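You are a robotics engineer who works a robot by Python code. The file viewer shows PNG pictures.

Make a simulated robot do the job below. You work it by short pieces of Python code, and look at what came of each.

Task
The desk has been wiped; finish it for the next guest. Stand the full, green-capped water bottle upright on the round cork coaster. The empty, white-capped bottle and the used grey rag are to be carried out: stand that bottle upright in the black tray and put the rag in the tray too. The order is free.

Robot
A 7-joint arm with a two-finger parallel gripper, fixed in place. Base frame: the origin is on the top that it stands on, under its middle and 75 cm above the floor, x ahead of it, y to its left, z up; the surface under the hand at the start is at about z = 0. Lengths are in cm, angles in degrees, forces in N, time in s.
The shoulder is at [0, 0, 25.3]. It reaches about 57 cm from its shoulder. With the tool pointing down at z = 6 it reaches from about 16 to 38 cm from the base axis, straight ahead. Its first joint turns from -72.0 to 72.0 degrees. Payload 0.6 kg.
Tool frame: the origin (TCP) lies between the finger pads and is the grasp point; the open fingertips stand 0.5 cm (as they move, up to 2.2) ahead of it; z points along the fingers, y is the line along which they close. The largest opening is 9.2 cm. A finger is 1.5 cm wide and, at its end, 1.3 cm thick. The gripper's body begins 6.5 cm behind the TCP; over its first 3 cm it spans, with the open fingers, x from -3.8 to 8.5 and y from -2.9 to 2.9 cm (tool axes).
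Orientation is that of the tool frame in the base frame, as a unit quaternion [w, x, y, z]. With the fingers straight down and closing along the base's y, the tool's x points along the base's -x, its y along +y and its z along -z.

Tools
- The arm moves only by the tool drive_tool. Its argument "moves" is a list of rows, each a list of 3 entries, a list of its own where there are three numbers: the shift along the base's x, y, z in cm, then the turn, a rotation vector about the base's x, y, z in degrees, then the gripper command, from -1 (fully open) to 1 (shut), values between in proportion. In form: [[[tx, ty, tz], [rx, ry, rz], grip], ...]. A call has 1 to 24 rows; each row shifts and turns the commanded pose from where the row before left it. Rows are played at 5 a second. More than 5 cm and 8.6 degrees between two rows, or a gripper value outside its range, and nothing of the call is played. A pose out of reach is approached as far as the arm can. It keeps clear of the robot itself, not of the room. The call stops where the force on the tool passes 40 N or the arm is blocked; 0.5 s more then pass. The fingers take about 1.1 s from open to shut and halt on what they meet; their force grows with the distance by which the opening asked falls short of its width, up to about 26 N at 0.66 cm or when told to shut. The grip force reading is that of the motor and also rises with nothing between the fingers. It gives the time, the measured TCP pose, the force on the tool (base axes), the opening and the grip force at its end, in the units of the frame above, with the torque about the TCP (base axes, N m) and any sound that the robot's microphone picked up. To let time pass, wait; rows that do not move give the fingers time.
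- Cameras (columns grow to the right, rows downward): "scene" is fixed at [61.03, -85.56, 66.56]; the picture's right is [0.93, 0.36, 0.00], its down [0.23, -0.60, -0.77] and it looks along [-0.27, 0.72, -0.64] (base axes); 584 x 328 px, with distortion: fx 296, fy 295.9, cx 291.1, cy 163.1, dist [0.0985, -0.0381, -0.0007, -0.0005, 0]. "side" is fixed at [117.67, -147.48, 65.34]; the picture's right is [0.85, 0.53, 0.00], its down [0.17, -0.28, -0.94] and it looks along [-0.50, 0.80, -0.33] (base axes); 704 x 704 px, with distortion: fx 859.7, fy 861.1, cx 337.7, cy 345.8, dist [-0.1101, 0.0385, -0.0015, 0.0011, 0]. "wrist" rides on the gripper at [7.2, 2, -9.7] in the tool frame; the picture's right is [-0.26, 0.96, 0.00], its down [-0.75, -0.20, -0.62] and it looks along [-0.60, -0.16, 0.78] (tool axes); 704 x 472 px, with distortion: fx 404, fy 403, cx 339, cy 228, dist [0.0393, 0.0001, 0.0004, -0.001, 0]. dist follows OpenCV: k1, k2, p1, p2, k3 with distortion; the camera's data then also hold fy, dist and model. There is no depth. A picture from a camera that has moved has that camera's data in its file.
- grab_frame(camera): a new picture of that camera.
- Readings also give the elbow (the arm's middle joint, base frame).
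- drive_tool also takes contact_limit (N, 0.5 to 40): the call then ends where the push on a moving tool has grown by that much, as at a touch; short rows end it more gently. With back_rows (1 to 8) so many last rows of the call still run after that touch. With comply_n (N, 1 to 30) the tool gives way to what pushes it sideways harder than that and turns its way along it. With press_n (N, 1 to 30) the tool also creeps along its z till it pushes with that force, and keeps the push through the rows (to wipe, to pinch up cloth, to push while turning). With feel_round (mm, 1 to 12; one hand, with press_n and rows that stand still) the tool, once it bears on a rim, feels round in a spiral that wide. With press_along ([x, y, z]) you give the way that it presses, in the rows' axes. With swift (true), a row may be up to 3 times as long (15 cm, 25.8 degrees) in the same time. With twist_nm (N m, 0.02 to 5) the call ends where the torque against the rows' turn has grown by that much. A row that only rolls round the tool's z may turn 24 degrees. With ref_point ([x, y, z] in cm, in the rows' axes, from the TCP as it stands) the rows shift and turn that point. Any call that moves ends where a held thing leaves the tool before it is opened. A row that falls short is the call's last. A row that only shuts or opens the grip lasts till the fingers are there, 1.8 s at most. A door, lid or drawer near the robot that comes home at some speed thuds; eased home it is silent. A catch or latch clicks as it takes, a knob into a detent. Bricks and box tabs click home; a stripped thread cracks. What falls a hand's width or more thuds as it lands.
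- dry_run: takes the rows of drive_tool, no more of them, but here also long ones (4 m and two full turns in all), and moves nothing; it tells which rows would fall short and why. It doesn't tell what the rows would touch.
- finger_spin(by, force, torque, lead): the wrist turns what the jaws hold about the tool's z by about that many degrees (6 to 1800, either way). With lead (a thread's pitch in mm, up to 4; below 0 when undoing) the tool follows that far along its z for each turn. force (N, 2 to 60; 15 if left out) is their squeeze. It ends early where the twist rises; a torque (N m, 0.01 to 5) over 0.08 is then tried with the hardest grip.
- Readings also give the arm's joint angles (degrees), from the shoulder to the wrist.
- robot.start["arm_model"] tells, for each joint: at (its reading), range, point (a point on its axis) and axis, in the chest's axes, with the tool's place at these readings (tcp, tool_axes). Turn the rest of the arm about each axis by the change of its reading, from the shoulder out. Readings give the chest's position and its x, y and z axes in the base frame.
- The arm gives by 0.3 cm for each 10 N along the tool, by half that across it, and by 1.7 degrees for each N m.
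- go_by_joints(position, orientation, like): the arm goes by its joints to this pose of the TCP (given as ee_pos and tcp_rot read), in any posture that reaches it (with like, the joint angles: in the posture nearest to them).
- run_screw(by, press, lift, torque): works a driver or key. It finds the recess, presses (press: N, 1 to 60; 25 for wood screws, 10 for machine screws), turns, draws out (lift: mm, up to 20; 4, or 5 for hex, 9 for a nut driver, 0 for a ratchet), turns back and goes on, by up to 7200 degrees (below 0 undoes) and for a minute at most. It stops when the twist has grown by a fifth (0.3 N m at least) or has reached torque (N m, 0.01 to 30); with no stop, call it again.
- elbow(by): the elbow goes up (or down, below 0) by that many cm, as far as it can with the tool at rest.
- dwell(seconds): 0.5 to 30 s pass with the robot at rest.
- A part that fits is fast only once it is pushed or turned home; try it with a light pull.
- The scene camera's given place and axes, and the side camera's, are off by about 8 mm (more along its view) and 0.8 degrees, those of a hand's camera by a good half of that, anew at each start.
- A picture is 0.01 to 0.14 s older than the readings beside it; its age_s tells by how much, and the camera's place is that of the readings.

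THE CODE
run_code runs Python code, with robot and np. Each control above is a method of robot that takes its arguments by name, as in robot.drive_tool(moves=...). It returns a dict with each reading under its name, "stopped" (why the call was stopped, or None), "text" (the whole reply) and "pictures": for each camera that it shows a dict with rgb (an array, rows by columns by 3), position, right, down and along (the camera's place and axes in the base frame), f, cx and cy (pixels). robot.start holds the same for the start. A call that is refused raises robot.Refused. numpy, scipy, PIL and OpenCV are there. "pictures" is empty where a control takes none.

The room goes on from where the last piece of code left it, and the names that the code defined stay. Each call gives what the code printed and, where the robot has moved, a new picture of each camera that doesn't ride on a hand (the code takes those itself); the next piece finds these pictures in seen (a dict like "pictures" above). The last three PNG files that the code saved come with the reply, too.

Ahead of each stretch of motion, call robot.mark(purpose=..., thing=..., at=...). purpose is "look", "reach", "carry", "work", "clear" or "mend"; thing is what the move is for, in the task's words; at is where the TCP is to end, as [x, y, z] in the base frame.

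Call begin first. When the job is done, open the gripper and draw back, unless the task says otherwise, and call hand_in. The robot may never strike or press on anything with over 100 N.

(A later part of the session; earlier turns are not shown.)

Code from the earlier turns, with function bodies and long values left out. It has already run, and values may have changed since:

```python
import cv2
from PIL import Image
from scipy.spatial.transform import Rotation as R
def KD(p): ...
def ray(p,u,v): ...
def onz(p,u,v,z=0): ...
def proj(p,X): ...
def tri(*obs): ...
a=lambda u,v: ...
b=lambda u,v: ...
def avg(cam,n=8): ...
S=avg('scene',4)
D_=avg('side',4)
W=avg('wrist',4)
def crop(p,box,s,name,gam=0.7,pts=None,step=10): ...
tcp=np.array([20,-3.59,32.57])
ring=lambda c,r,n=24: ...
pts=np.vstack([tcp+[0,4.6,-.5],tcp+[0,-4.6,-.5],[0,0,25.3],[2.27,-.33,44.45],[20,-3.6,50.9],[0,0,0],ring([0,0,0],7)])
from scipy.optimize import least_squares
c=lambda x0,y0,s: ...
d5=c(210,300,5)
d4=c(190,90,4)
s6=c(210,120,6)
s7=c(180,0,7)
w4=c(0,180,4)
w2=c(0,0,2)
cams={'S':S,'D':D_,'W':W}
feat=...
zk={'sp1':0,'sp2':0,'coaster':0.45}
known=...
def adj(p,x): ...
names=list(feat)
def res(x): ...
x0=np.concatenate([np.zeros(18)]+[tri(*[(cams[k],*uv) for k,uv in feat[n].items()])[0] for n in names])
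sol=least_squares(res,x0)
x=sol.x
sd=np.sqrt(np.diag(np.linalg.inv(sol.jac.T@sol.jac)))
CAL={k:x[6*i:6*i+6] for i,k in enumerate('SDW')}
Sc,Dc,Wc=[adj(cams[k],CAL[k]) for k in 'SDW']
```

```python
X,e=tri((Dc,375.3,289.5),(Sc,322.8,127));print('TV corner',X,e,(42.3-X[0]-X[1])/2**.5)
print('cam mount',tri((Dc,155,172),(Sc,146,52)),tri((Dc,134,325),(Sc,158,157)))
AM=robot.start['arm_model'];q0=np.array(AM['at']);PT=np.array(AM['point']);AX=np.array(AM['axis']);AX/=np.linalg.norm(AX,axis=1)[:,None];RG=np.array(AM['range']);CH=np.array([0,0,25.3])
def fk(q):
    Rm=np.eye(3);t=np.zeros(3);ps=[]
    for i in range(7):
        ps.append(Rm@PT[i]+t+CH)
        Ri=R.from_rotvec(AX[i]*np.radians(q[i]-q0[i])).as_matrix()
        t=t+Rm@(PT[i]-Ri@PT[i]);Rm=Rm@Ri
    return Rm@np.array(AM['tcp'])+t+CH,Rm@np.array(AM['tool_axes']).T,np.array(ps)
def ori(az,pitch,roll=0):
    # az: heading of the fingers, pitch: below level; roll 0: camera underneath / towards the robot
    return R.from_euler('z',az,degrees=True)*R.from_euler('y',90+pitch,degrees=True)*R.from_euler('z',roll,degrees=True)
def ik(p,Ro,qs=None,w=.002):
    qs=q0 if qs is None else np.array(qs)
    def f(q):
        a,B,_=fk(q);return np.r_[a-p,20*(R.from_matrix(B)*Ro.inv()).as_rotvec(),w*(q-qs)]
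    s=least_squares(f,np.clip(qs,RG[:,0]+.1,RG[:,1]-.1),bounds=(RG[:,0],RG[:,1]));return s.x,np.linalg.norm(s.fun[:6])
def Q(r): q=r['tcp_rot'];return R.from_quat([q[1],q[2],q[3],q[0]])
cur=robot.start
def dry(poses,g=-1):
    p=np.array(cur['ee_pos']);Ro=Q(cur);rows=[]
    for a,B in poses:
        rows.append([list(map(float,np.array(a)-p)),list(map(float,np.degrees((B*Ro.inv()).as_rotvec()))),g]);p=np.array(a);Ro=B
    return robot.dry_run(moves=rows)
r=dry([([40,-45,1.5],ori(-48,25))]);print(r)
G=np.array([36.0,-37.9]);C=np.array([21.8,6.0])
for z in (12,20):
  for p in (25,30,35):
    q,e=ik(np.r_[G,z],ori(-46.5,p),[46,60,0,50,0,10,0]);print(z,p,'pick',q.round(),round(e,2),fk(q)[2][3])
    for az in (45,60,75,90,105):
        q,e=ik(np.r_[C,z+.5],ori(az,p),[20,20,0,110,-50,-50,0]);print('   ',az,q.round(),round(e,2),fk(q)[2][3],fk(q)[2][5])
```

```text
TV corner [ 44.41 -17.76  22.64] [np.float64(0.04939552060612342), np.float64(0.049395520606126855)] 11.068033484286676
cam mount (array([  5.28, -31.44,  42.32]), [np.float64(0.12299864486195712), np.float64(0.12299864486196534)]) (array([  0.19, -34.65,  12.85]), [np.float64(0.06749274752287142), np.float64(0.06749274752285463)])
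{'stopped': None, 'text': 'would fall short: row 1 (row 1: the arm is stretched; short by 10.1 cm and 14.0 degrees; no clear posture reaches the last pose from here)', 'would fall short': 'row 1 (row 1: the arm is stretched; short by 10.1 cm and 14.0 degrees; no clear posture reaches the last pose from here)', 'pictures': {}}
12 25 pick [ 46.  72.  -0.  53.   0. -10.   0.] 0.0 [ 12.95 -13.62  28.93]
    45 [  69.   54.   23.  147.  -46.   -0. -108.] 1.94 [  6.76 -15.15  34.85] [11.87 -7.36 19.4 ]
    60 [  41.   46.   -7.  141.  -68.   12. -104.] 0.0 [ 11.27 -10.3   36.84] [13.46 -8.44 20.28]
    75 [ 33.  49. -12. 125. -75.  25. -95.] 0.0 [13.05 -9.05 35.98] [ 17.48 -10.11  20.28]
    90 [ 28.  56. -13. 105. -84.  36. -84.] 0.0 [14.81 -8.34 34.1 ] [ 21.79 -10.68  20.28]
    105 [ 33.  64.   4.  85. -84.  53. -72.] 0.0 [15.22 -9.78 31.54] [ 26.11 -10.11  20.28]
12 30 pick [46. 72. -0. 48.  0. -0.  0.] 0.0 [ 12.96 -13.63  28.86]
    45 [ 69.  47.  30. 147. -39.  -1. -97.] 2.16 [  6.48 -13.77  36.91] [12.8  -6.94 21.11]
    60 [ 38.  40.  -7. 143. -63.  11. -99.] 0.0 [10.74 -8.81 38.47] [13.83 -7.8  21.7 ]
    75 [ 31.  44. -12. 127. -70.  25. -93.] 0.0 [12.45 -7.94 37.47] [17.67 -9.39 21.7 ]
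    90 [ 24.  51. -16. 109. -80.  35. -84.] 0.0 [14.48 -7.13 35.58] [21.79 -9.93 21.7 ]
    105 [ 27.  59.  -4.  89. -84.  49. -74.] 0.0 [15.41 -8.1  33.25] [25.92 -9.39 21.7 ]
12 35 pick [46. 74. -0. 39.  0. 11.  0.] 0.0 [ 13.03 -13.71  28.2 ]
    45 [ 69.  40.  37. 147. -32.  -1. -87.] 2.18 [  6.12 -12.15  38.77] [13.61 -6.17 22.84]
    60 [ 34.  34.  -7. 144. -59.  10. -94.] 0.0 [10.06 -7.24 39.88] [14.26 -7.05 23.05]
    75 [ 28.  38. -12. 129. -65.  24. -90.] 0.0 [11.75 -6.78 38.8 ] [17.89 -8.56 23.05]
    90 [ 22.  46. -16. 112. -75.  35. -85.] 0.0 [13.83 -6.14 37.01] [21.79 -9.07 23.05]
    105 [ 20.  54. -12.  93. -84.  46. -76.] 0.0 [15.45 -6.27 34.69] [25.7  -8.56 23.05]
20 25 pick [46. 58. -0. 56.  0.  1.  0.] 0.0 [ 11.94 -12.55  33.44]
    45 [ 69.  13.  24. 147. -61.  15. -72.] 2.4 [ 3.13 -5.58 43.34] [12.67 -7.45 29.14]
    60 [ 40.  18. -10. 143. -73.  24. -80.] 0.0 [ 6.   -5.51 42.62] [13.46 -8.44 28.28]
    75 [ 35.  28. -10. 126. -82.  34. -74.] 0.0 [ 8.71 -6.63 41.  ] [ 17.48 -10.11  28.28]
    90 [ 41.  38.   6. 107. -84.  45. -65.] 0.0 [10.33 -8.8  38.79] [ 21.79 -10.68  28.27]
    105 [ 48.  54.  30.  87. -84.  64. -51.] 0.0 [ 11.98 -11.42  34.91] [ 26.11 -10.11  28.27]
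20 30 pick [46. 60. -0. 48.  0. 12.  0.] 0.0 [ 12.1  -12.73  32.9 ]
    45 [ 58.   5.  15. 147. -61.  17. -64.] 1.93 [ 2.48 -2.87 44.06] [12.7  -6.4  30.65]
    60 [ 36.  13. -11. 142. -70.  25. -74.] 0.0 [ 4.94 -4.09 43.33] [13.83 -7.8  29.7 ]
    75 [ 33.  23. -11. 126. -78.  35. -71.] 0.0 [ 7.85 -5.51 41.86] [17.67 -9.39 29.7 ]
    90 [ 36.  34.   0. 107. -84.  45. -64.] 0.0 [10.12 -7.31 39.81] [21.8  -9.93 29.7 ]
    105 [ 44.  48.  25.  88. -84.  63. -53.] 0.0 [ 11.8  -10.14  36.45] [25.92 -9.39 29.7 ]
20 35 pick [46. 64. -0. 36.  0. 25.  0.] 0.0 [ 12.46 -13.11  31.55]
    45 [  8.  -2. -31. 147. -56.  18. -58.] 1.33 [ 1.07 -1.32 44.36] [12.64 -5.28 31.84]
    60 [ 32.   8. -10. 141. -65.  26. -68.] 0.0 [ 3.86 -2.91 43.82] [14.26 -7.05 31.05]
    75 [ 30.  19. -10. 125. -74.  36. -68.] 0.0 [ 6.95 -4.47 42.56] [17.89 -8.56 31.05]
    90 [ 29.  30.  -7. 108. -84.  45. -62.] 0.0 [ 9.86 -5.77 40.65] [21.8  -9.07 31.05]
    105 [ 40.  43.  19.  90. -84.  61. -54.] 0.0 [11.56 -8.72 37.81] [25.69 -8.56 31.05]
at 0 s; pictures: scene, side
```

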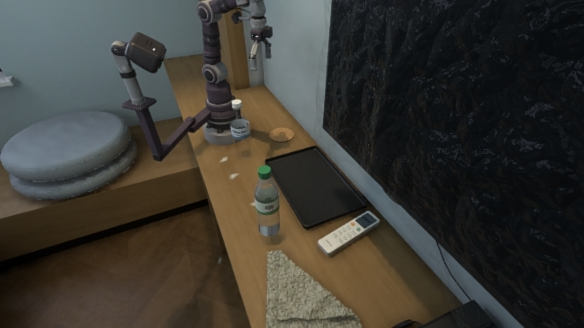

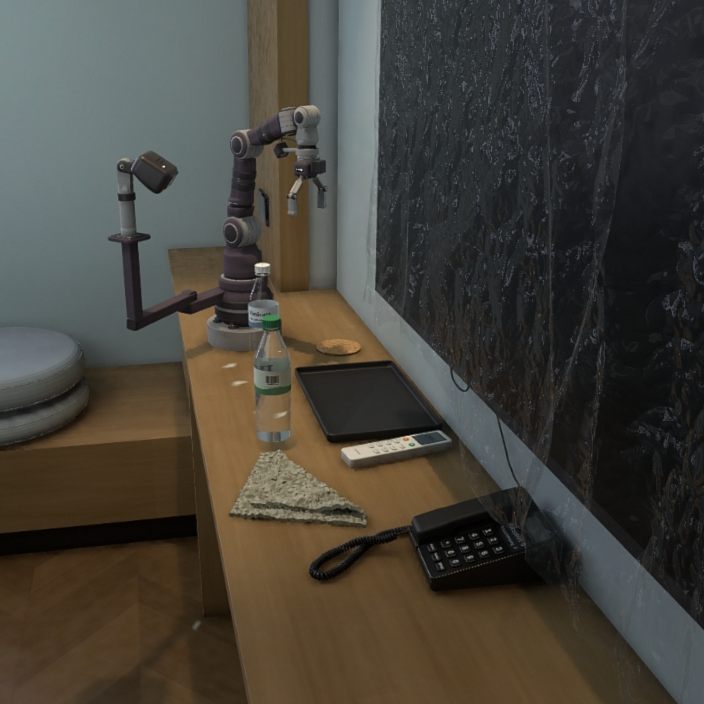

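```python
from scipy.interpolate import PchipInterpolator
print('cam cube in tool',Q(cur).inv().apply(tri((Dc,280.5,149.5),(Sc,236.4,17.2))[0]-tcp))
print('TV',tri((Dc,375.3,289.5),(Sc,322.8,127),(Wc,258,390)))
WB=np.array([13.35,-10.4])
uv=lambda u,v:np.array([(u+v),(v-u)])/2**.5
def path(keys,n):
    # keys: [x,y,z,az,pitch,roll,grip]; smooth spline, eased in and out
    K=np.array(keys,float);d=[0]
    for a,b in zip(K,K[1:]):
        ang=np.degrees((ori(*b[3:6])*ori(*a[3:6]).inv()).magnitude())
        d.append(d[-1]+max(np.hypot(np.linalg.norm(b[:3]-a[:3])/4,ang/8),1e-3))
    f=PchipInterpolator(np.array(d)/d[-1],K)
    t=(np.arange(n)+.5)/n;v=np.sin(np.pi/2*np.minimum(1,np.minimum(t,1-t)/.25));s=np.cumsum(v)/v.sum()
    return f(np.minimum(s,1))
def rows_of(L,p,Ro):
    rows=[];p=np.array(p,float)
    for k in L:
        B=ori(*k[3:6]);rows.append([[float(v) for v in k[:3]-p],[float(v) for v in np.degrees((B*Ro.inv()).as_rotvec())],float(np.clip(k[6],-1,1))]);p=k[:3];Ro=B
    return rows
def brad(z): return np.interp(z,[0,13.5,15,19,21.4],[3.25,3.25,2.9,1.6,1.6])
def bdist(X,B):
    zs=np.linspace(0,21.4,44);h=np.linalg.norm(X[:2]-B);return np.min(np.hypot(np.maximum(h-brad(zs),0),X[2]-zs))
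def check(L,q,B=WB):
    for k in L:
        Ro=ori(*k[3:6]);q,e=ik(k[:3],Ro,q);ps=fk(q)[2]
        cam=k[:3]+Ro.apply([8.2,2.3,-11]);w=(1-k[6])*2.3+.7
        f=[k[:3]+Ro.apply([0,s*w,1]) for s in(1,-1)]
        print(k[:6].round(1),q.round(),round(e,2),'cam',round(bdist(cam,B)-1.9,1),'fing',round(min(bdist(x,B) for x in f)-1.2,1),'wr',round(bdist(ps[5],B)-3.3,1),'elb',round(bdist(ps[3],B)-4,1),'tv',round(np.linalg.norm(k[:2]-[44.4,-17.8]),1))
    return q
def mx(rows): return max(np.linalg.norm(r[0]) for r in rows),max(np.linalg.norm(r[1]) for r in rows)
zt=ori(-46.5,32).apply([0,0,1]);Gc=np.r_[G,20.3]
pre=Gc-6.5*zt
L1=path([[20,-3.59,32.57,0,90,0,-1],[*pre,-46.5,32,0,-.45]],16)
q=check(L1,q0)
g0=Gc-.5*zt
ze=ori(92,32).apply([0,0,1]);c0=np.r_[C,20.75]-.5*ze
L2=path([[*g0,-46.5,32,0,1],[*uv(50.5,-1.2),24.3,-46,32,0,1],[*uv(39,8),25.3,-8,32,0,1],[*uv(25,18.5),25,45,32,0,1],[*c0[:2],22.8,92,32,0,1]],24)
q=check(L2,q);check([np.r_[c0,92,32,0,1]],q)
print(mx(rows_of(L1,cur['ee_pos'],Q(cur))),mx(rows_of(L2,g0,ori(-46.5,32))))
print(dry([(k[:3],ori(*k[3:6])) for k in list(L1[3::4])+[np.r_[g0,-46.5,32,0]]+list(L2[1::2])+[np.r_[c0,92,32,0]]])['text'])
```

```text
cam cube in tool [  7.45   1.63 -11.18]
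TV (array([ 44.41, -17.81,  22.64]), [np.float64(0.02575832116067983), np.float64(0.07498816280564391), np.float64(0.05085032037836822)])
[20.2 -4.  32.4 -0.7 89.1  0. ] [  7.   0.  -4.  77.   1. 102. -11.] 0.0 cam 21.2 fing 10.1 wr 27.1 elb 22.5 tv 27.9
[20.7 -5.3 32.1 -2.7 86.7  0. ] [  8.  -0.  -6.  78.   4.  99. -16.] 0.0 cam 20.2 fing 10.0 wr 26.5 elb 22.5 tv 26.8
[21.5 -7.2 31.5 -5.6 83.   0. ] [ 10.   0.  -5.  80.  21.  93. -31.] 0.0 cam 18.7 fing 9.9 wr 25.5 elb 22.4 tv 25.2
[22.4 -9.5 30.8 -9.1 78.7  0. ] [ 34.   7.  23.  74.  61.  88. -63.] 0.01 cam 17.0 fing 10.3 wr 24.5 elb 21.2 tv 23.5
[ 23.3 -11.8  30.2 -12.6  74.3   0. ] [ 61.  15.  60.  69.  80.  75. -74.] 0.01 cam 15.3 fing 11.1 wr 23.4 elb 19.8 tv 21.9
[ 24.2 -14.1  29.5 -16.2  69.8   0. ] [ 69.  22.  73.  66.  84.  63. -72.] 0.42 cam 13.7 fing 11.9 wr 22.7 elb 18.6 tv 20.5
[ 25.2 -16.4  28.8 -19.7  65.4   0. ] [ 69.  28.  76.  62.  84.  55. -70.] 1.01 cam 12.1 fing 12.7 wr 22.1 elb 17.5 tv 19.3
[ 26.1 -18.7  28.2 -23.2  61.    0. ] [ 69.  33.  79.  58.  84.  47. -69.] 1.5 cam 10.5 fing 14.0 wr 21.5 elb 16.4 tv 18.3
[ 27.  -21.1  27.5 -26.8  56.6   0. ] [ 69.  39.  84.  55.  84.  37. -68.] 1.87 cam 9.2 fing 15.6 wr 20.8 elb 15.2 tv 17.7
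[ 28.  -23.4  26.8 -30.3  52.2   0. ] [ 69.  46.  90.  52.  84.  25. -68.] 2.13 cam 8.2 fing 17.6 wr 20.1 elb 13.9 tv 17.4
[ 28.9 -25.7  26.1 -33.9  47.7   0. ] [ 69.  53.  99.  49.  84.  11. -68.] 2.24 cam 7.9 fing 19.7 wr 19.2 elb 12.4 tv 17.4
[ 29.8 -28.   25.5 -37.4  43.3   0. ] [ 69.  62. 111.  48.  84.  -8. -71.] 2.15 cam 8.5 fing 21.9 wr 18.2 elb 10.5 tv 17.8
[ 30.7 -30.2  24.8 -40.9  39.    0. ] [ 69.  77. 134.  52.  84. -36. -77.] 1.55 cam 9.7 fing 24.3 wr 16.6 elb 7.5 tv 18.5
[ 31.5 -32.2  24.2 -43.8  35.3   0. ] [ 69.  90. 147.  63.  84. -52. -81.] 0.2 cam 11.2 fing 26.3 wr 14.8 elb 5.3 tv 19.3
[ 32.  -33.5  23.9 -45.8  32.9   0. ] [ 69.  93. 147.  63.  75. -55. -87.] 0.16 cam 12.4 fing 27.6 wr 14.6 elb 4.6 tv 20.0
[ 32.2 -33.9  23.7 -46.5  32.    0. ] [ 69.  94. 147.  63.  72. -56. -90.] 0.13 cam 12.9 fing 28.0 wr 14.6 elb 4.4 tv 20.2
[ 35.6 -37.5  21.2 -46.5  32.    0. ] [  62.   89.  137.   34.   45.  -41. -113.] 0.0 cam 17.2 fing 32.2 wr 17.0 elb 3.4 tv 21.6
[ 35.2 -37.1  23.2 -46.3  32.    0. ] [  62.   86.  140.   34.   49.  -43. -112.] 0.0 cam 17.2 fing 32.0 wr 17.5 elb 4.3 tv 21.4
[ 34.7 -36.2  24.4 -45.7  32.    0. ] [  63.   86.  142.   39.   54.  -46. -108.] 0.0 cam 16.3 fing 31.5 wr 17.5 elb 4.7 tv 20.8
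[ 34.4 -34.6  24.7 -43.   32.    0. ] [  66.   88.  144.   49.   62.  -48. -102.] 0.0 cam 14.9 fing 30.1 wr 16.6 elb 4.7 tv 19.6
[ 34.1 -32.2  25.  -37.4  32.    0. ] [ 68.  91. 147.  59.  72. -47. -96.] 0.0 cam 13.0 fing 28.2 wr 15.5 elb 4.9 tv 17.7
[ 33.9 -29.3  25.1 -29.5  32.    0. ] [ 69.  90. 147.  64.  80. -42. -91.] 0.71 cam 10.9 fing 26.0 wr 15.0 elb 5.2 tv 15.6
[ 33.6 -26.2  25.2 -20.5  32.    0. ] [ 69.  89. 147.  66.  84. -34. -91.] 1.62 cam 9.0 fing 23.8 wr 14.9 elb 5.4 tv 13.7
[ 33.4 -23.3  25.3 -11.9  32.    0. ] [ 69.  89. 147.  67.  84. -27. -95.] 2.61 cam 7.5 fing 21.8 wr 14.7 elb 5.3 tv 12.3
[ 33.1 -20.7  25.3  -4.4  32.    0. ] [ 69.  91. 147.  70.  84. -21. -98.] 3.41 cam 6.3 fing 20.2 wr 14.2 elb 5.0 tv 11.7
[ 32.8 -18.1  25.3   2.8  32.    0. ] [ 69.  90. 145.  72.  84. -13. -98.] 3.93 cam 5.3 fing 18.9 wr 14.1 elb 5.1 tv 11.6
[ 32.5 -15.5  25.3  10.1  32.    0. ] [ 69.  89. 142.  75.  84.  -6. -99.] 4.12 cam 4.6 fing 17.8 wr 13.9 elb 5.3 tv 12.1
[ 32.2 -13.   25.2  17.5  32.    0. ] [ 69.  89. 141.  78.  84.   0. -99.] 4.0 cam 4.0 fing 17.1 wr 13.6 elb 5.2 tv 13.1
[ 31.9 -10.5  25.2  24.9  32.    0. ] [  69.   89.  140.   82.   84.    6. -100.] 3.62 cam 3.6 fing 16.6 wr 13.2 elb 5.2 tv 14.4
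[31.6 -8.2 25.1 32.4 32.   0. ] [  69.   89.  140.   85.   84.   12. -101.] 3.04 cam 3.4 fing 16.3 wr 12.8 elb 5.1 tv 16.1
[31.1 -6.  25.1 39.9 32.   0. ] [  69.   89.  139.   87.   84.   18. -103.] 2.34 cam 3.5 fing 16.3 wr 12.6 elb 5.0 tv 17.8
[30.6 -4.  25.  47.4 32.   0. ] [  69.   89.  138.   88.   84.   24. -107.] 1.61 cam 3.7 fing 16.3 wr 12.4 elb 5.0 tv 19.6
[29.7 -2.1 24.8 54.9 32.   0. ] [  69.   89.  136.   89.   84.   29. -110.] 1.01 cam 3.7 fing 16.2 wr 12.1 elb 5.0 tv 21.5
[28.5 -0.3 24.5 62.5 32.   0. ] [  69.   89.  135.   91.   84.   35. -113.] 0.54 cam 3.7 fing 16.0 wr 11.7 elb 4.9 tv 23.7
[27.   1.4 24.1 70.1 32.   0. ] [  69.   90.  134.   94.   84.   40. -116.] 0.14 cam 3.6 fing 15.8 wr 11.2 elb 4.8 tv 25.9
[25.4  2.8 23.7 77.2 32.   0. ] [  68.   90.  132.   96.   84.   44. -119.] 0.0 cam 3.5 fing 15.6 wr 10.8 elb 4.6 tv 28.0
[24.   4.  23.4 83.3 32.   0. ] [  67.   90.  131.   98.   84.   48. -121.] 0.0 cam 3.4 fing 15.6 wr 10.5 elb 4.3 tv 29.9
[22.8  4.9 23.1 88.  32.   0. ] [  67.   90.  130.  100.   84.   50. -123.] 0.0 cam 3.4 fing 15.6 wr 10.3 elb 4.0 tv 31.3
[22.1  5.4 22.9 91.  32.   0. ] [  66.   90.  130.  101.   84.   51. -124.] 0.0 cam 3.5 fing 15.7 wr 10.1 elb 3.8 tv 32.2
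[21.8  5.6 22.8 92.  32.   0. ] [  66.   90.  130.  101.   84.   52. -124.] 0.0 cam 3.5 fing 15.7 wr 10.1 elb 3.8 tv 32.5
[21.8  5.6 21.  92.  32.   0. ] [  67.   94.  127.  104.   83.   49. -125.] 0.0 cam 3.5 fing 15.3 wr 8.6 elb 3.2 tv 32.5
(np.float64(2.5786942300754725), np.float64(5.662997061185094)) (np.float64(3.1021954385774353), np.float64(8.947773628875133))
would fall short: row 2, 3, 4, 5, 6, 7, 8, 9, 10, 11, 12, 13, 14, 15, 16, 17, 18 (row 2: joint 1, 5 at its end (1 is at the shoulder); short by 5.6 cm and 13.0 degrees; another posture of the arm reaches the last pose)
at 0 s; pictures: scene, side
```

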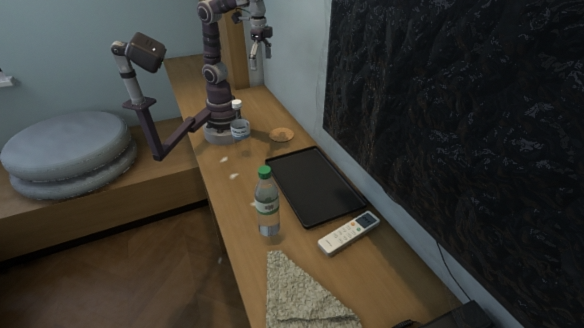

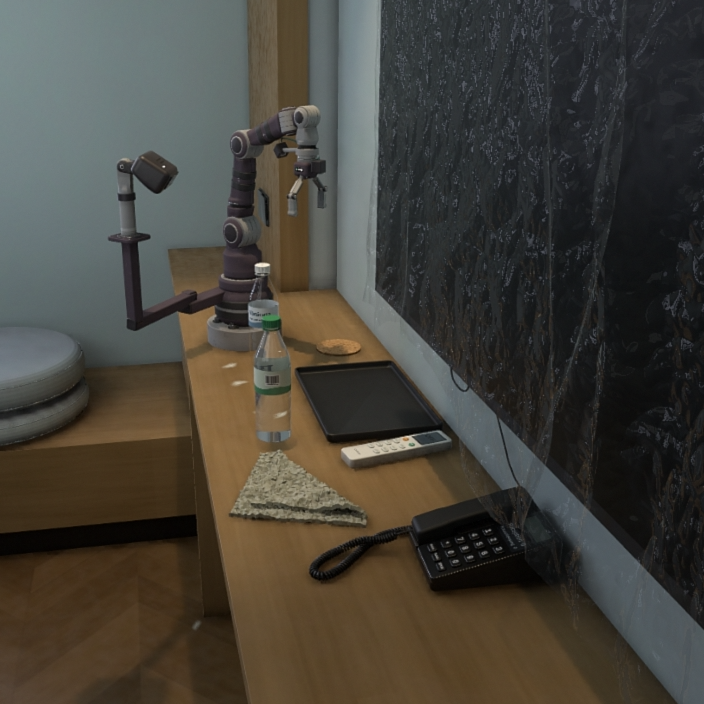

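```python
def ik(p,Ro,qs=None):
    q=np.array(q0 if qs is None else qs,float)
    for it in range(60):
        a,B,_=fk(q);e=np.r_[p-a,20*(Ro*R.from_matrix(B).inv()).as_rotvec()]
        if np.linalg.norm(e)<.01:break
        J=np.zeros((6,7))
        for i in range(7):
            q2=q.copy();q2[i]+=.01;a2,B2,_=fk(q2);J[:,i]=np.r_[a2-a,20*R.from_matrix(B2@B.T).as_rotvec()]/.01
        dq=J.T@np.linalg.solve(J@J.T+1e-3*np.eye(6),e)
        lim=((q+dq>RG[:,1])&(q>=RG[:,1]))|((q+dq<RG[:,0])&(q<=RG[:,0]))
        if lim.any(): J[:,lim]=0;dq=J.T@np.linalg.solve(J@J.T+1e-3*np.eye(6),e)
        q=np.clip(q+dq*min(1,8/np.abs(dq).max()),RG[:,0],RG[:,1])
    return q,np.linalg.norm(e)
azof=lambda p:np.degrees(np.arctan2(p[1],p[0]))
def radial(L):
    L=np.array(L)
    for k in L: k[3]=azof(k)
    return L
L1=radial(path([[20,-3.59,32.57,-10.2,90,-10.2,-1],[*pre,-46.5,32,0,-.45]],15))
q=check(L1,q0)
q=check(L2,q);check([np.r_[c0,92,32,0,1]],q)
print(mx(rows_of(L1,cur['ee_pos'],Q(cur))))
print(robot.dry_run(moves=rows_of(L1,cur['ee_pos'],Q(cur)))['text'])
print(dry([(k[:3],ori(*k[3:6])) for k in list(L1[2::2])+[np.r_[g0,-46.5,32,0]]+list(L2[1::2])+[np.r_[c0,92,32,0]]])['text'])
```

```text
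[ 20.2  -4.1  32.4 -11.5  89.  -10. ] [  7.   0.  -4.  77.   0. 102. -10.] 0.0 cam 21.2 fing 10.1 wr 27.1 elb 22.5 tv 27.8
[ 20.8  -5.5  32.  -14.9  86.3  -9.5] [ 9. -0. -6. 79. -0. 98. -9.] 0.0 cam 20.1 fing 9.9 wr 26.4 elb 22.5 tv 26.6
[ 21.6  -7.7  31.4 -19.5  82.2  -8.8] [11. -1. -8. 81. -1. 91. -8.] 0.01 cam 18.6 fing 9.8 wr 25.4 elb 22.5 tv 24.9
[ 22.6 -10.1  30.7 -24.1  77.5  -8. ] [ 14.  -0. -10.  84.   0.  84.  -8.] 0.01 cam 16.7 fing 10.2 wr 24.3 elb 22.5 tv 23.1
[ 23.6 -12.6  29.9 -28.1  72.8  -7.2] [ 16.   1. -12.  86.  -1.  76.  -7.] 0.01 cam 14.9 fing 11.1 wr 23.1 elb 22.3 tv 21.4
[ 24.6 -15.1  29.2 -31.4  68.1  -6.3] [ 18.   2. -14.  88.  -2.  68.  -5.] 0.0 cam 13.1 fing 12.4 wr 21.9 elb 22.0 tv 20.0
[ 25.6 -17.5  28.5 -34.4  63.4  -5.5] [ 20.   4. -16.  90.  -4.  59.  -3.] 0.01 cam 11.4 fing 13.8 wr 20.7 elb 21.5 tv 18.8
[ 26.6 -20.   27.8 -36.9  58.6  -4.7] [ 23.   7. -17.  91.  -5.  51.  -2.] 0.0 cam 9.8 fing 15.3 wr 19.4 elb 20.9 tv 17.9
[ 27.6 -22.4  27.1 -39.1  53.9  -3.9] [ 25.  11. -18.  91.  -6.  42.  -0.] 0.0 cam 8.6 fing 17.2 wr 18.2 elb 20.2 tv 17.4
[ 28.6 -24.9  26.4 -41.1  49.2  -3. ] [ 27.  15. -19.  91.  -8.  34.   1.] 0.0 cam 8.0 fing 19.4 wr 17.0 elb 19.2 tv 17.3
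[ 29.6 -27.4  25.6 -42.8  44.5  -2.2] [ 29.  20. -19.  89.  -9.  26.   3.] 0.0 cam 8.3 fing 21.7 wr 16.0 elb 18.1 tv 17.6
[ 30.6 -29.8  24.9 -44.3  39.8  -1.4] [ 32.  26. -19.  86.  -9.  18.   5.] 0.01 cam 9.5 fing 24.0 wr 15.1 elb 16.7 tv 18.3
[ 31.4 -31.9  24.3 -45.5  35.7  -0.7] [ 34.  31. -19.  83. -10.  12.   7.] 0.01 cam 11.1 fing 26.2 wr 14.7 elb 15.4 tv 19.2
[ 32.  -33.4  23.9 -46.2  33.   -0.2] [ 35.  35. -19.  80. -10.   8.   8.] 0.0 cam 12.4 fing 27.5 wr 14.5 elb 14.3 tv 19.9
[ 32.2 -33.9  23.7 -46.5  32.   -0. ] [ 36.  37. -18.  79.  -9.   7.   8.] 0.0 cam 12.9 fing 28.0 wr 14.5 elb 14.0 tv 20.2
[ 35.6 -37.5  21.2 -46.5  32.    0. ] [ 41.  58. -16.  48. -10.  16.  12.] 0.0 cam 17.2 fing 32.2 wr 17.0 elb 8.3 tv 21.6
[ 35.2 -37.1  23.2 -46.3  32.    0. ] [ 41.  53. -16.  50. -11.  18.  12.] 0.0 cam 17.2 fing 32.0 wr 17.5 elb 9.5 tv 21.4
[ 34.7 -36.2  24.4 -45.7  32.    0. ] [ 40.  49. -16.  55. -12.  18.  11.] 0.01 cam 16.3 fing 31.5 wr 17.5 elb 10.8 tv 20.8
[ 34.4 -34.6  24.7 -43.   32.    0. ] [ 39.  43. -17.  64. -14.  14.   9.] 0.0 cam 14.9 fing 30.1 wr 16.6 elb 12.3 tv 19.6
[ 34.1 -32.2  25.  -37.4  32.    0. ] [ 38.  37. -17.  74. -18.  10.   4.] 0.0 cam 13.0 fing 28.2 wr 15.5 elb 14.0 tv 17.7
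[ 33.9 -29.3  25.1 -29.5  32.    0. ] [ 39.  31. -18.  83. -26.   7.  -2.] 0.01 cam 10.9 fing 26.0 wr 14.5 elb 15.3 tv 15.6
[ 33.6 -26.2  25.2 -20.5  32.    0. ] [ 40.  28. -17.  89. -34.   6.  -9.] 0.01 cam 9.0 fing 23.8 wr 13.7 elb 16.3 tv 13.7
[ 33.4 -23.3  25.3 -11.9  32.    0. ] [ 42.  25. -17.  93. -42.   7. -15.] 0.01 cam 7.5 fing 21.8 wr 13.1 elb 16.9 tv 12.3
[ 33.1 -20.7  25.3  -4.4  32.    0. ] [ 43.  24. -17.  96. -49.   9. -19.] 0.0 cam 6.3 fing 20.2 wr 12.7 elb 17.3 tv 11.7
[ 32.8 -18.1  25.3   2.8  32.    0. ] [ 43.  23. -16.  98. -54.  10. -24.] 0.0 cam 5.3 fing 18.9 wr 12.3 elb 17.5 tv 11.6
[ 32.5 -15.5  25.3  10.1  32.    0. ] [ 44.  22. -16. 100. -59.  13. -27.] 0.0 cam 4.6 fing 17.8 wr 12.1 elb 17.6 tv 12.1
[ 32.2 -13.   25.2  17.5  32.    0. ] [ 44.  22. -15. 100. -64.  15. -30.] 0.0 cam 4.0 fing 17.1 wr 11.8 elb 17.6 tv 13.1
[ 31.9 -10.5  25.2  24.9  32.    0. ] [ 44.  23. -14. 100. -68.  18. -33.] 0.0 cam 3.6 fing 16.6 wr 11.7 elb 17.4 tv 14.4
[31.6 -8.2 25.1 32.4 32.   0. ] [ 43.  24. -12.  99. -72.  21. -35.] 0.0 cam 3.4 fing 16.3 wr 11.6 elb 17.2 tv 16.1
[31.1 -6.  25.1 39.9 32.   0. ] [ 42.  26. -11.  97. -76.  24. -36.] 0.01 cam 3.5 fing 16.3 wr 11.6 elb 16.8 tv 17.8
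[30.6 -4.  25.  47.4 32.   0. ] [ 42.  27.  -9.  95. -80.  27. -37.] 0.01 cam 3.7 fing 16.3 wr 11.6 elb 16.3 tv 19.6
[29.7 -2.1 24.8 54.9 32.   0. ] [ 41.  29.  -7.  93. -84.  30. -38.] 0.01 cam 3.7 fing 16.2 wr 11.6 elb 15.8 tv 21.5
[28.5 -0.3 24.5 62.5 32.   0. ] [ 44.  30.  -1.  93. -84.  35. -40.] 0.0 cam 3.7 fing 16.0 wr 11.4 elb 15.6 tv 23.7
[27.   1.4 24.1 70.1 32.   0. ] [ 46.  31.   6.  95. -84.  40. -43.] 0.01 cam 3.6 fing 15.8 wr 11.1 elb 15.4 tv 25.9
[25.4  2.8 23.7 77.2 32.   0. ] [ 47.  32.  10.  96. -84.  44. -47.] 0.01 cam 3.5 fing 15.6 wr 10.8 elb 15.3 tv 28.0
[24.   4.  23.4 83.3 32.   0. ] [ 47.  32.  13.  98. -84.  48. -49.] 0.0 cam 3.4 fing 15.6 wr 10.5 elb 15.2 tv 29.9
[22.8  4.9 23.1 88.  32.   0. ] [ 46.  32.  14. 100. -84.  50. -52.] 0.01 cam 3.4 fing 15.6 wr 10.3 elb 15.1 tv 31.3
[22.1  5.4 22.9 91.  32.   0. ] [ 46.  32.  15. 101. -84.  51. -53.] 0.0 cam 3.5 fing 15.7 wr 10.1 elb 15.1 tv 32.2
[21.8  5.6 22.8 92.  32.   0. ] [ 46.  32.  15. 101. -84.  52. -54.] 0.0 cam 3.5 fing 15.7 wr 10.1 elb 15.1 tv 32.5
[21.8  5.6 21.  92.  32.   0. ] [ 44.  34.  12. 104. -80.  51. -61.] 0.0 cam 3.5 fing 15.3 wr 8.6 elb 14.7 tv 32.5
(np.float64(2.749038461044437), np.float64(7.138943860545114))
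every row is in reach
every row is in reach
at 0 s; pictures: scene, side
```

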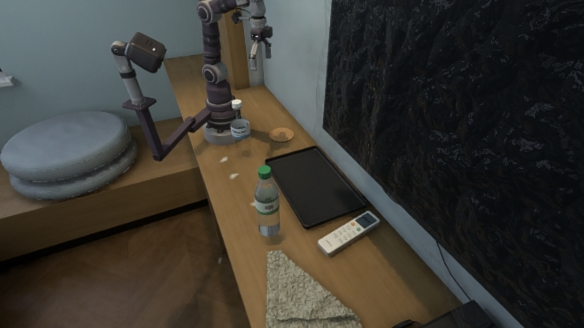

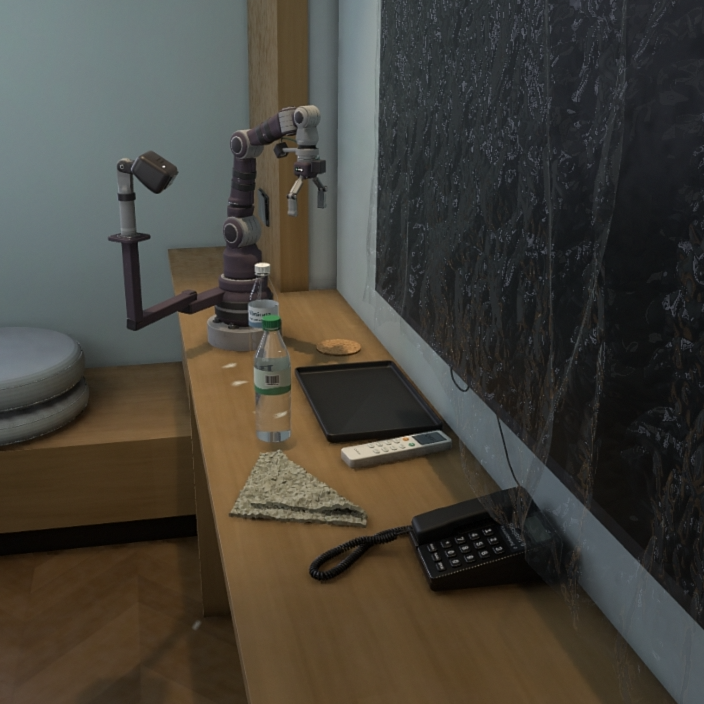

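```python
log=[]
def go(L,**kw):
    global cur
    rows=rows_of(L,cur['ee_pos'],Q(cur))
    cur=robot.drive_tool(moves=rows,**kw);log.append(cur);print(cur['text']);return cur
def wpic(name='w.png',pts=None,box=(0,0,704,472),s=2):
    p=adj(robot.grab_frame(camera='wrist')['pictures']['wrist'],CAL['W'])
    crop(p,box,s,name,step=50,pts=None if pts is None else proj(p,pts));return p
robot.mark(purpose='reach',thing='full, green-capped water bottle',at=[float(v) for v in g0])
go(L1)
W1=wpic(pts=np.vstack([ring(np.r_[G,21.33],1.55),ring(np.r_[G,19.7],1.55),ring(np.r_[G,12],3.15)]))
```

```text
t: 3.5
ee_pos: [32.3, -34.06, 23.82]
tcp_rot: [0.446, 0.344, 0.804, -0.191]
wrist_force: [0.8, 0.0, 0.0]
moment: [0.01, 0.0, -0.04]
gripper_width: 6.68
grip_force: 0.0
joint angles: [38.8, 36.6, -13.6, 78.6, -7.2, 7.1, 5.9]
elbow: [9.96, -8.68, 39.4]
joints allow a turn about the tool's z of: [190.0, -260.0]
chest position: [0.07, -0.02, 25.17]
chest axes: [[1.0, 0.0, 0.0], [0.0, 1.0, 0.0], [0.0, 0.0, 1.0]]
at 4 s; pictures: scene, side, w.png
```

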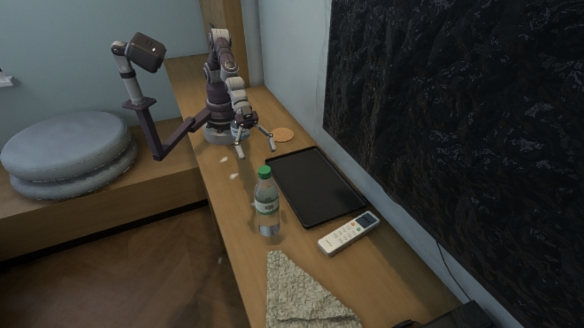

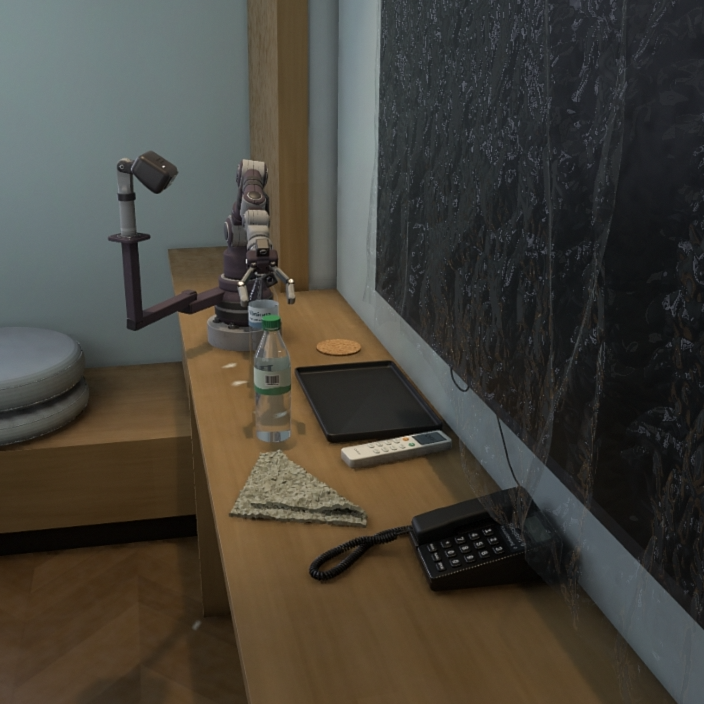

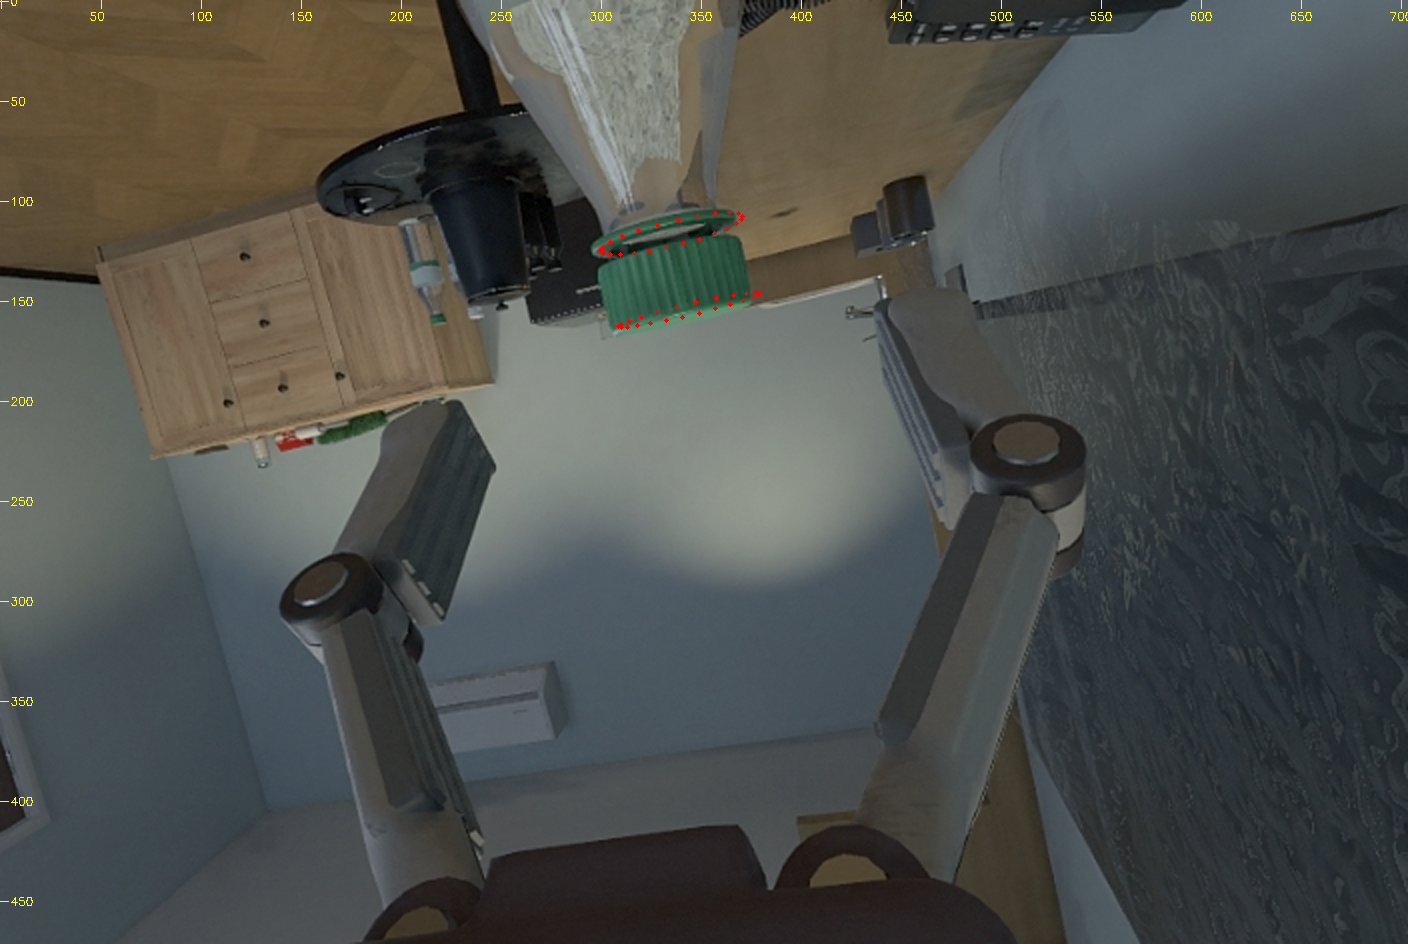

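```python
G=G-0.12*np.array([.725,.688])
g0=np.r_[G,20.15]-.4*zt
L=path([[*cur['ee_pos'],-46.5,32,0,-.45],[*g0,-46.5,32,0,-.2]],6)
L=np.vstack([L,np.r_[L[-1][:6],1]])
rows=rows_of(L,cur['ee_pos'],Q(cur));rows[-1]=[[0,0,0],[0,0,0],1]
cur=robot.drive_tool(moves=rows);print(cur['text'])
W2=wpic()
```

```text
t: 6.0
ee_pos: [35.54, -37.73, 20.24]
tcp_rot: [0.444, 0.347, 0.803, -0.193]
wrist_force: [-0.7, 0.2, -1.0]
moment: [0.01, -0.03, 0.01]
gripper_width: 2.94
grip_force: 26.0
joint angles: [42.8, 58.8, -11.3, 48.0, -7.0, 15.3, 9.0]
elbow: [12.33, -12.43, 33.28]
joints allow a turn about the tool's z of: [290.0, -290.0]
chest position: [0.07, -0.02, 25.17]
chest axes: [[1.0, 0.0, 0.0], [0.0, 1.0, 0.0], [0.0, 0.0, 1.0]]
at 6 s; pictures: scene, side, w.png
```

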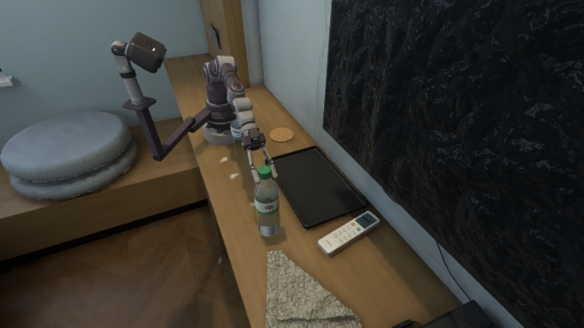

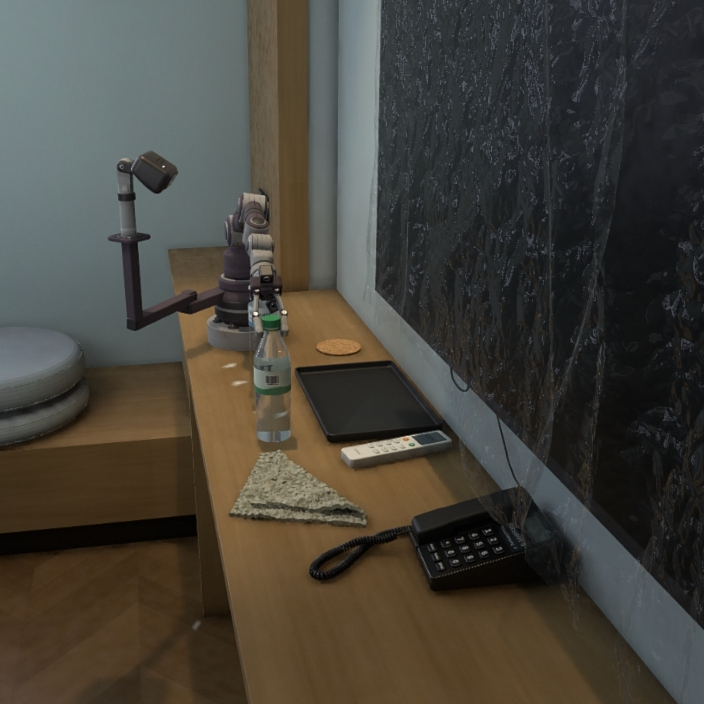

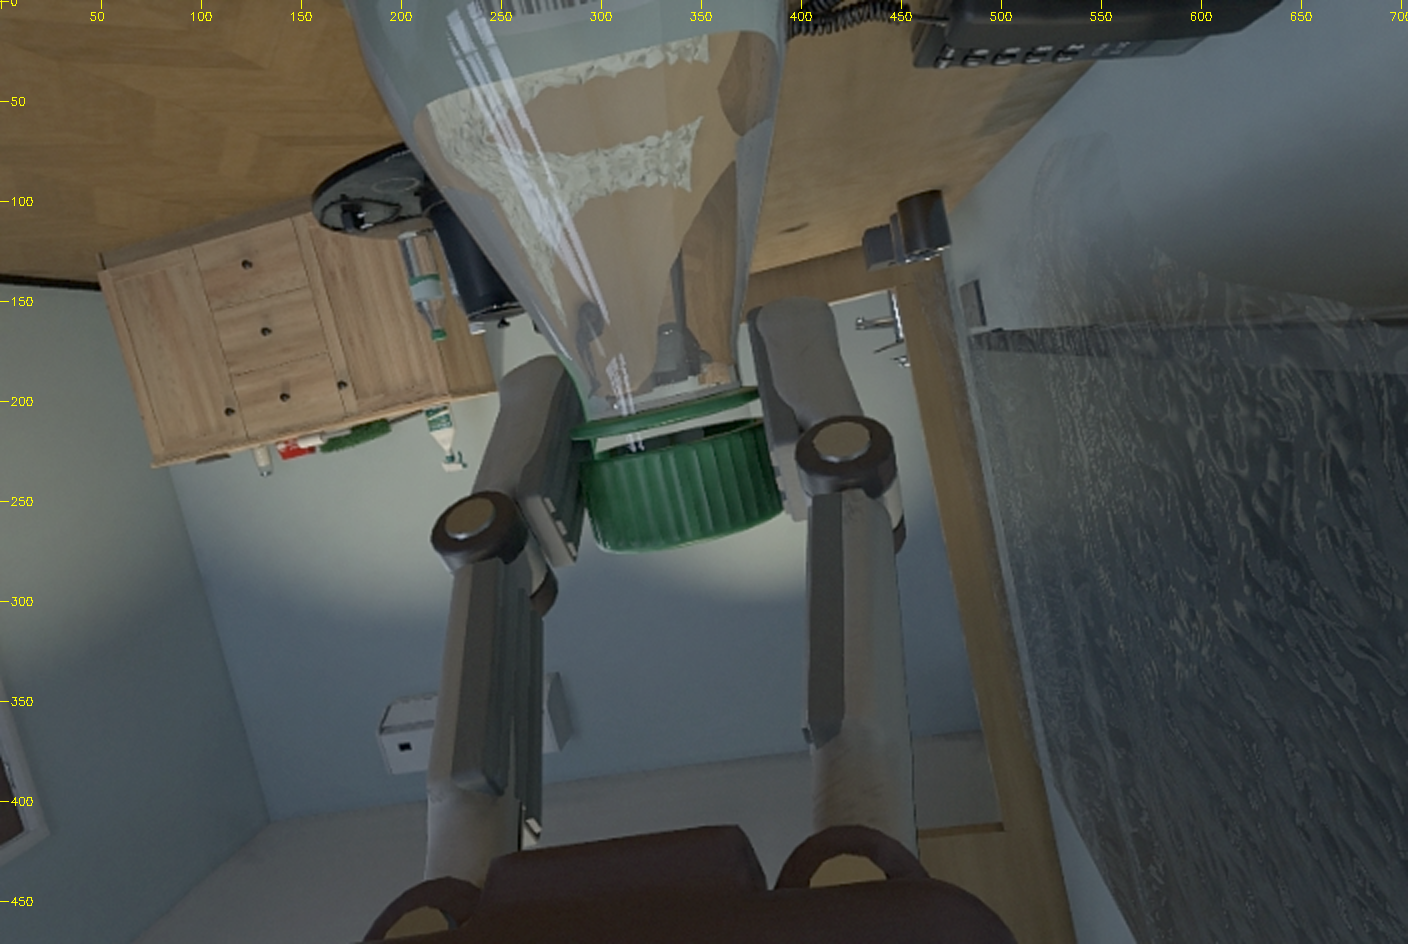

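```python
# coaster edge from the start hand picture
cp=np.array([onz(Wc,*w2(*q),.45)[:2] for q in [(788,2),(793,33),(810,63),(840,87),(880,97),(920,92),(950,76),(980,46),(1003,4)]])
s=least_squares(lambda x:np.linalg.norm(cp-x[:2],axis=1)-x[2],[21,6,5]);print(s.x,s.fun)
C=(s.x[:2]+np.array([21.73,5.78]))/2;print(C)
off=np.linalg.norm(G-np.array(cur['ee_pos'][:2]))
c0=np.r_[C-off*np.array([0,1.]),20.24+.45]
robot.mark(purpose='carry',thing='full, green-capped water bottle',at=[float(v) for v in c0])
go(path([[*cur['ee_pos'],-46.5,32,0,1],[*uv(51.2,-1.5),23.8,-46.5,32,0,1]],5))
if cur['stopped'] is None and cur['wrist_force'][2]<-3.5 and cur['gripper_width']>2.6:
    L2=path([[*cur['ee_pos'],-46.5,32,0,1],[*uv(39,7.5),25,-10,32,0,1],[*uv(25,18.3),24.8,43,32,0,1],[*c0[:2],22.6,90,32,0,1]],24)
    rows=rows_of(L2,cur['ee_pos'],Q(cur));print(mx(rows));t=robot.dry_run(moves=rows)['text'];print(t)
    if t.startswith('every'): go(L2)
W3=wpic()
```

```text
[21.54  6.35  4.97] [ 0.    0.05 -0.01 -0.07 -0.07  0.05  0.07  0.02 -0.07]
[21.64  6.07]
t: 7.5
ee_pos: [35.23, -37.22, 23.94]
tcp_rot: [0.446, 0.346, 0.804, -0.188]
wrist_force: [0.0, -0.8, -5.4]
moment: [0.0, 0.01, 0.01]
gripper_width: 2.94
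grip_force: 26.0
joint angles: [43.3, 53.1, -11.0, 47.6, -8.5, 20.9, 9.0]
elbow: [11.87, -11.62, 34.82]
joints allow a turn about the tool's z of: [290.0, -290.0]
chest position: [0.07, -0.02, 25.17]
chest axes: [[1.0, 0.0, 0.0], [0.0, 1.0, 0.0], [0.0, 0.0, 1.0]]
(np.float64(2.647323339263372), np.float64(7.220609478780395))
every row is in reach
t: 12.8
ee_pos: [21.69, 5.74, 22.51]
tcp_rot: [-0.344, 0.619, -0.618, -0.342]
wrist_force: [0.0, -0.5, -4.2]
moment: [-0.04, 0.01, 0.01]
gripper_width: 2.94
grip_force: 25.7
joint angles: [56.4, 31.4, 28.7, 107.4, -71.9, 53.2, -60.3]
elbow: [7.17, -8.95, 40.54]
joints allow a turn about the tool's z of: [230.0, -110.0]
chest position: [0.07, -0.02, 25.17]
chest axes: [[1.0, 0.0, 0.0], [0.0, 1.0, 0.0], [0.0, 0.0, 1.0]]
at 13 s; pictures: scene, side, w.png
```

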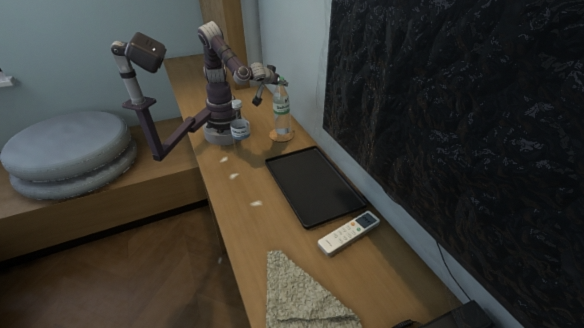

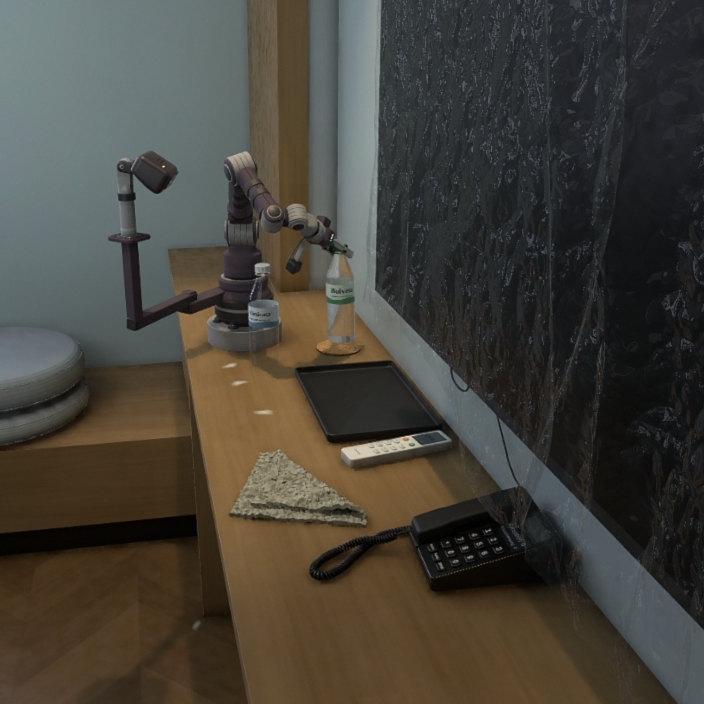

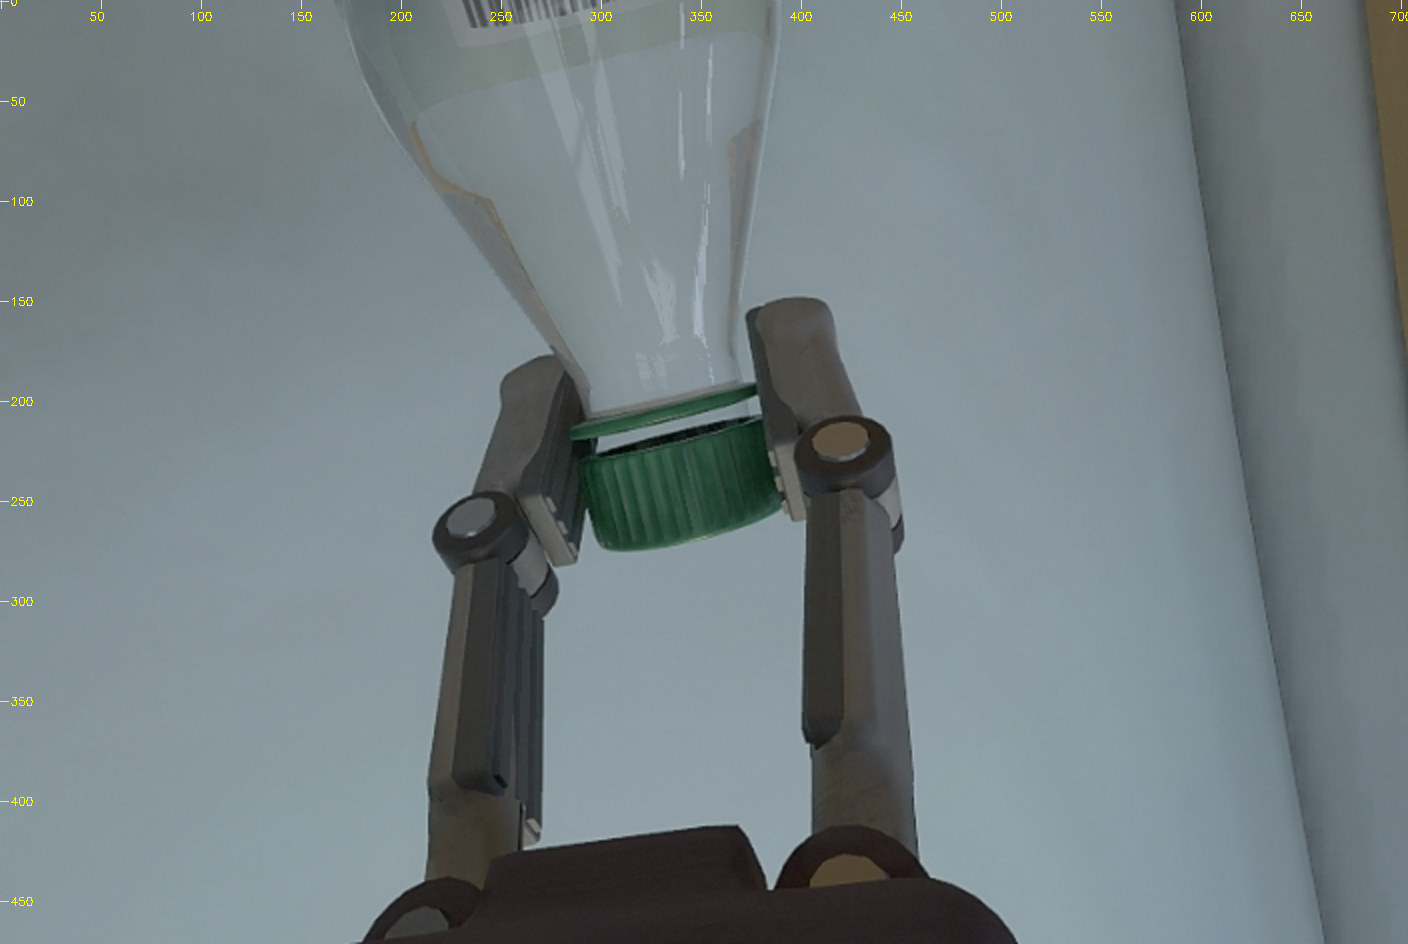

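```python
def fixed(n=3): return adj(avg('scene',n),CAL['S']),adj(avg('side',n),CAL['D'])
S1,D1=fixed()
pts=np.vstack([ring(np.r_[C,.45],4.95),ring(np.r_[C,2.27],3.1),ring(np.r_[C,16],3.1),ring(np.r_[C,23.6],1.5,8),ring(np.r_[WB,0],3.1),ring(np.r_[WB,21.4],1.5,8)])
crop(D1,(235,215,385,375),7,'a.png',pts=proj(D1,pts))
crop(S1,(220,60,310,165),10,'b.png',pts=proj(S1,pts))
```

```text
at 13 s; pictures: a.png, b.png
```

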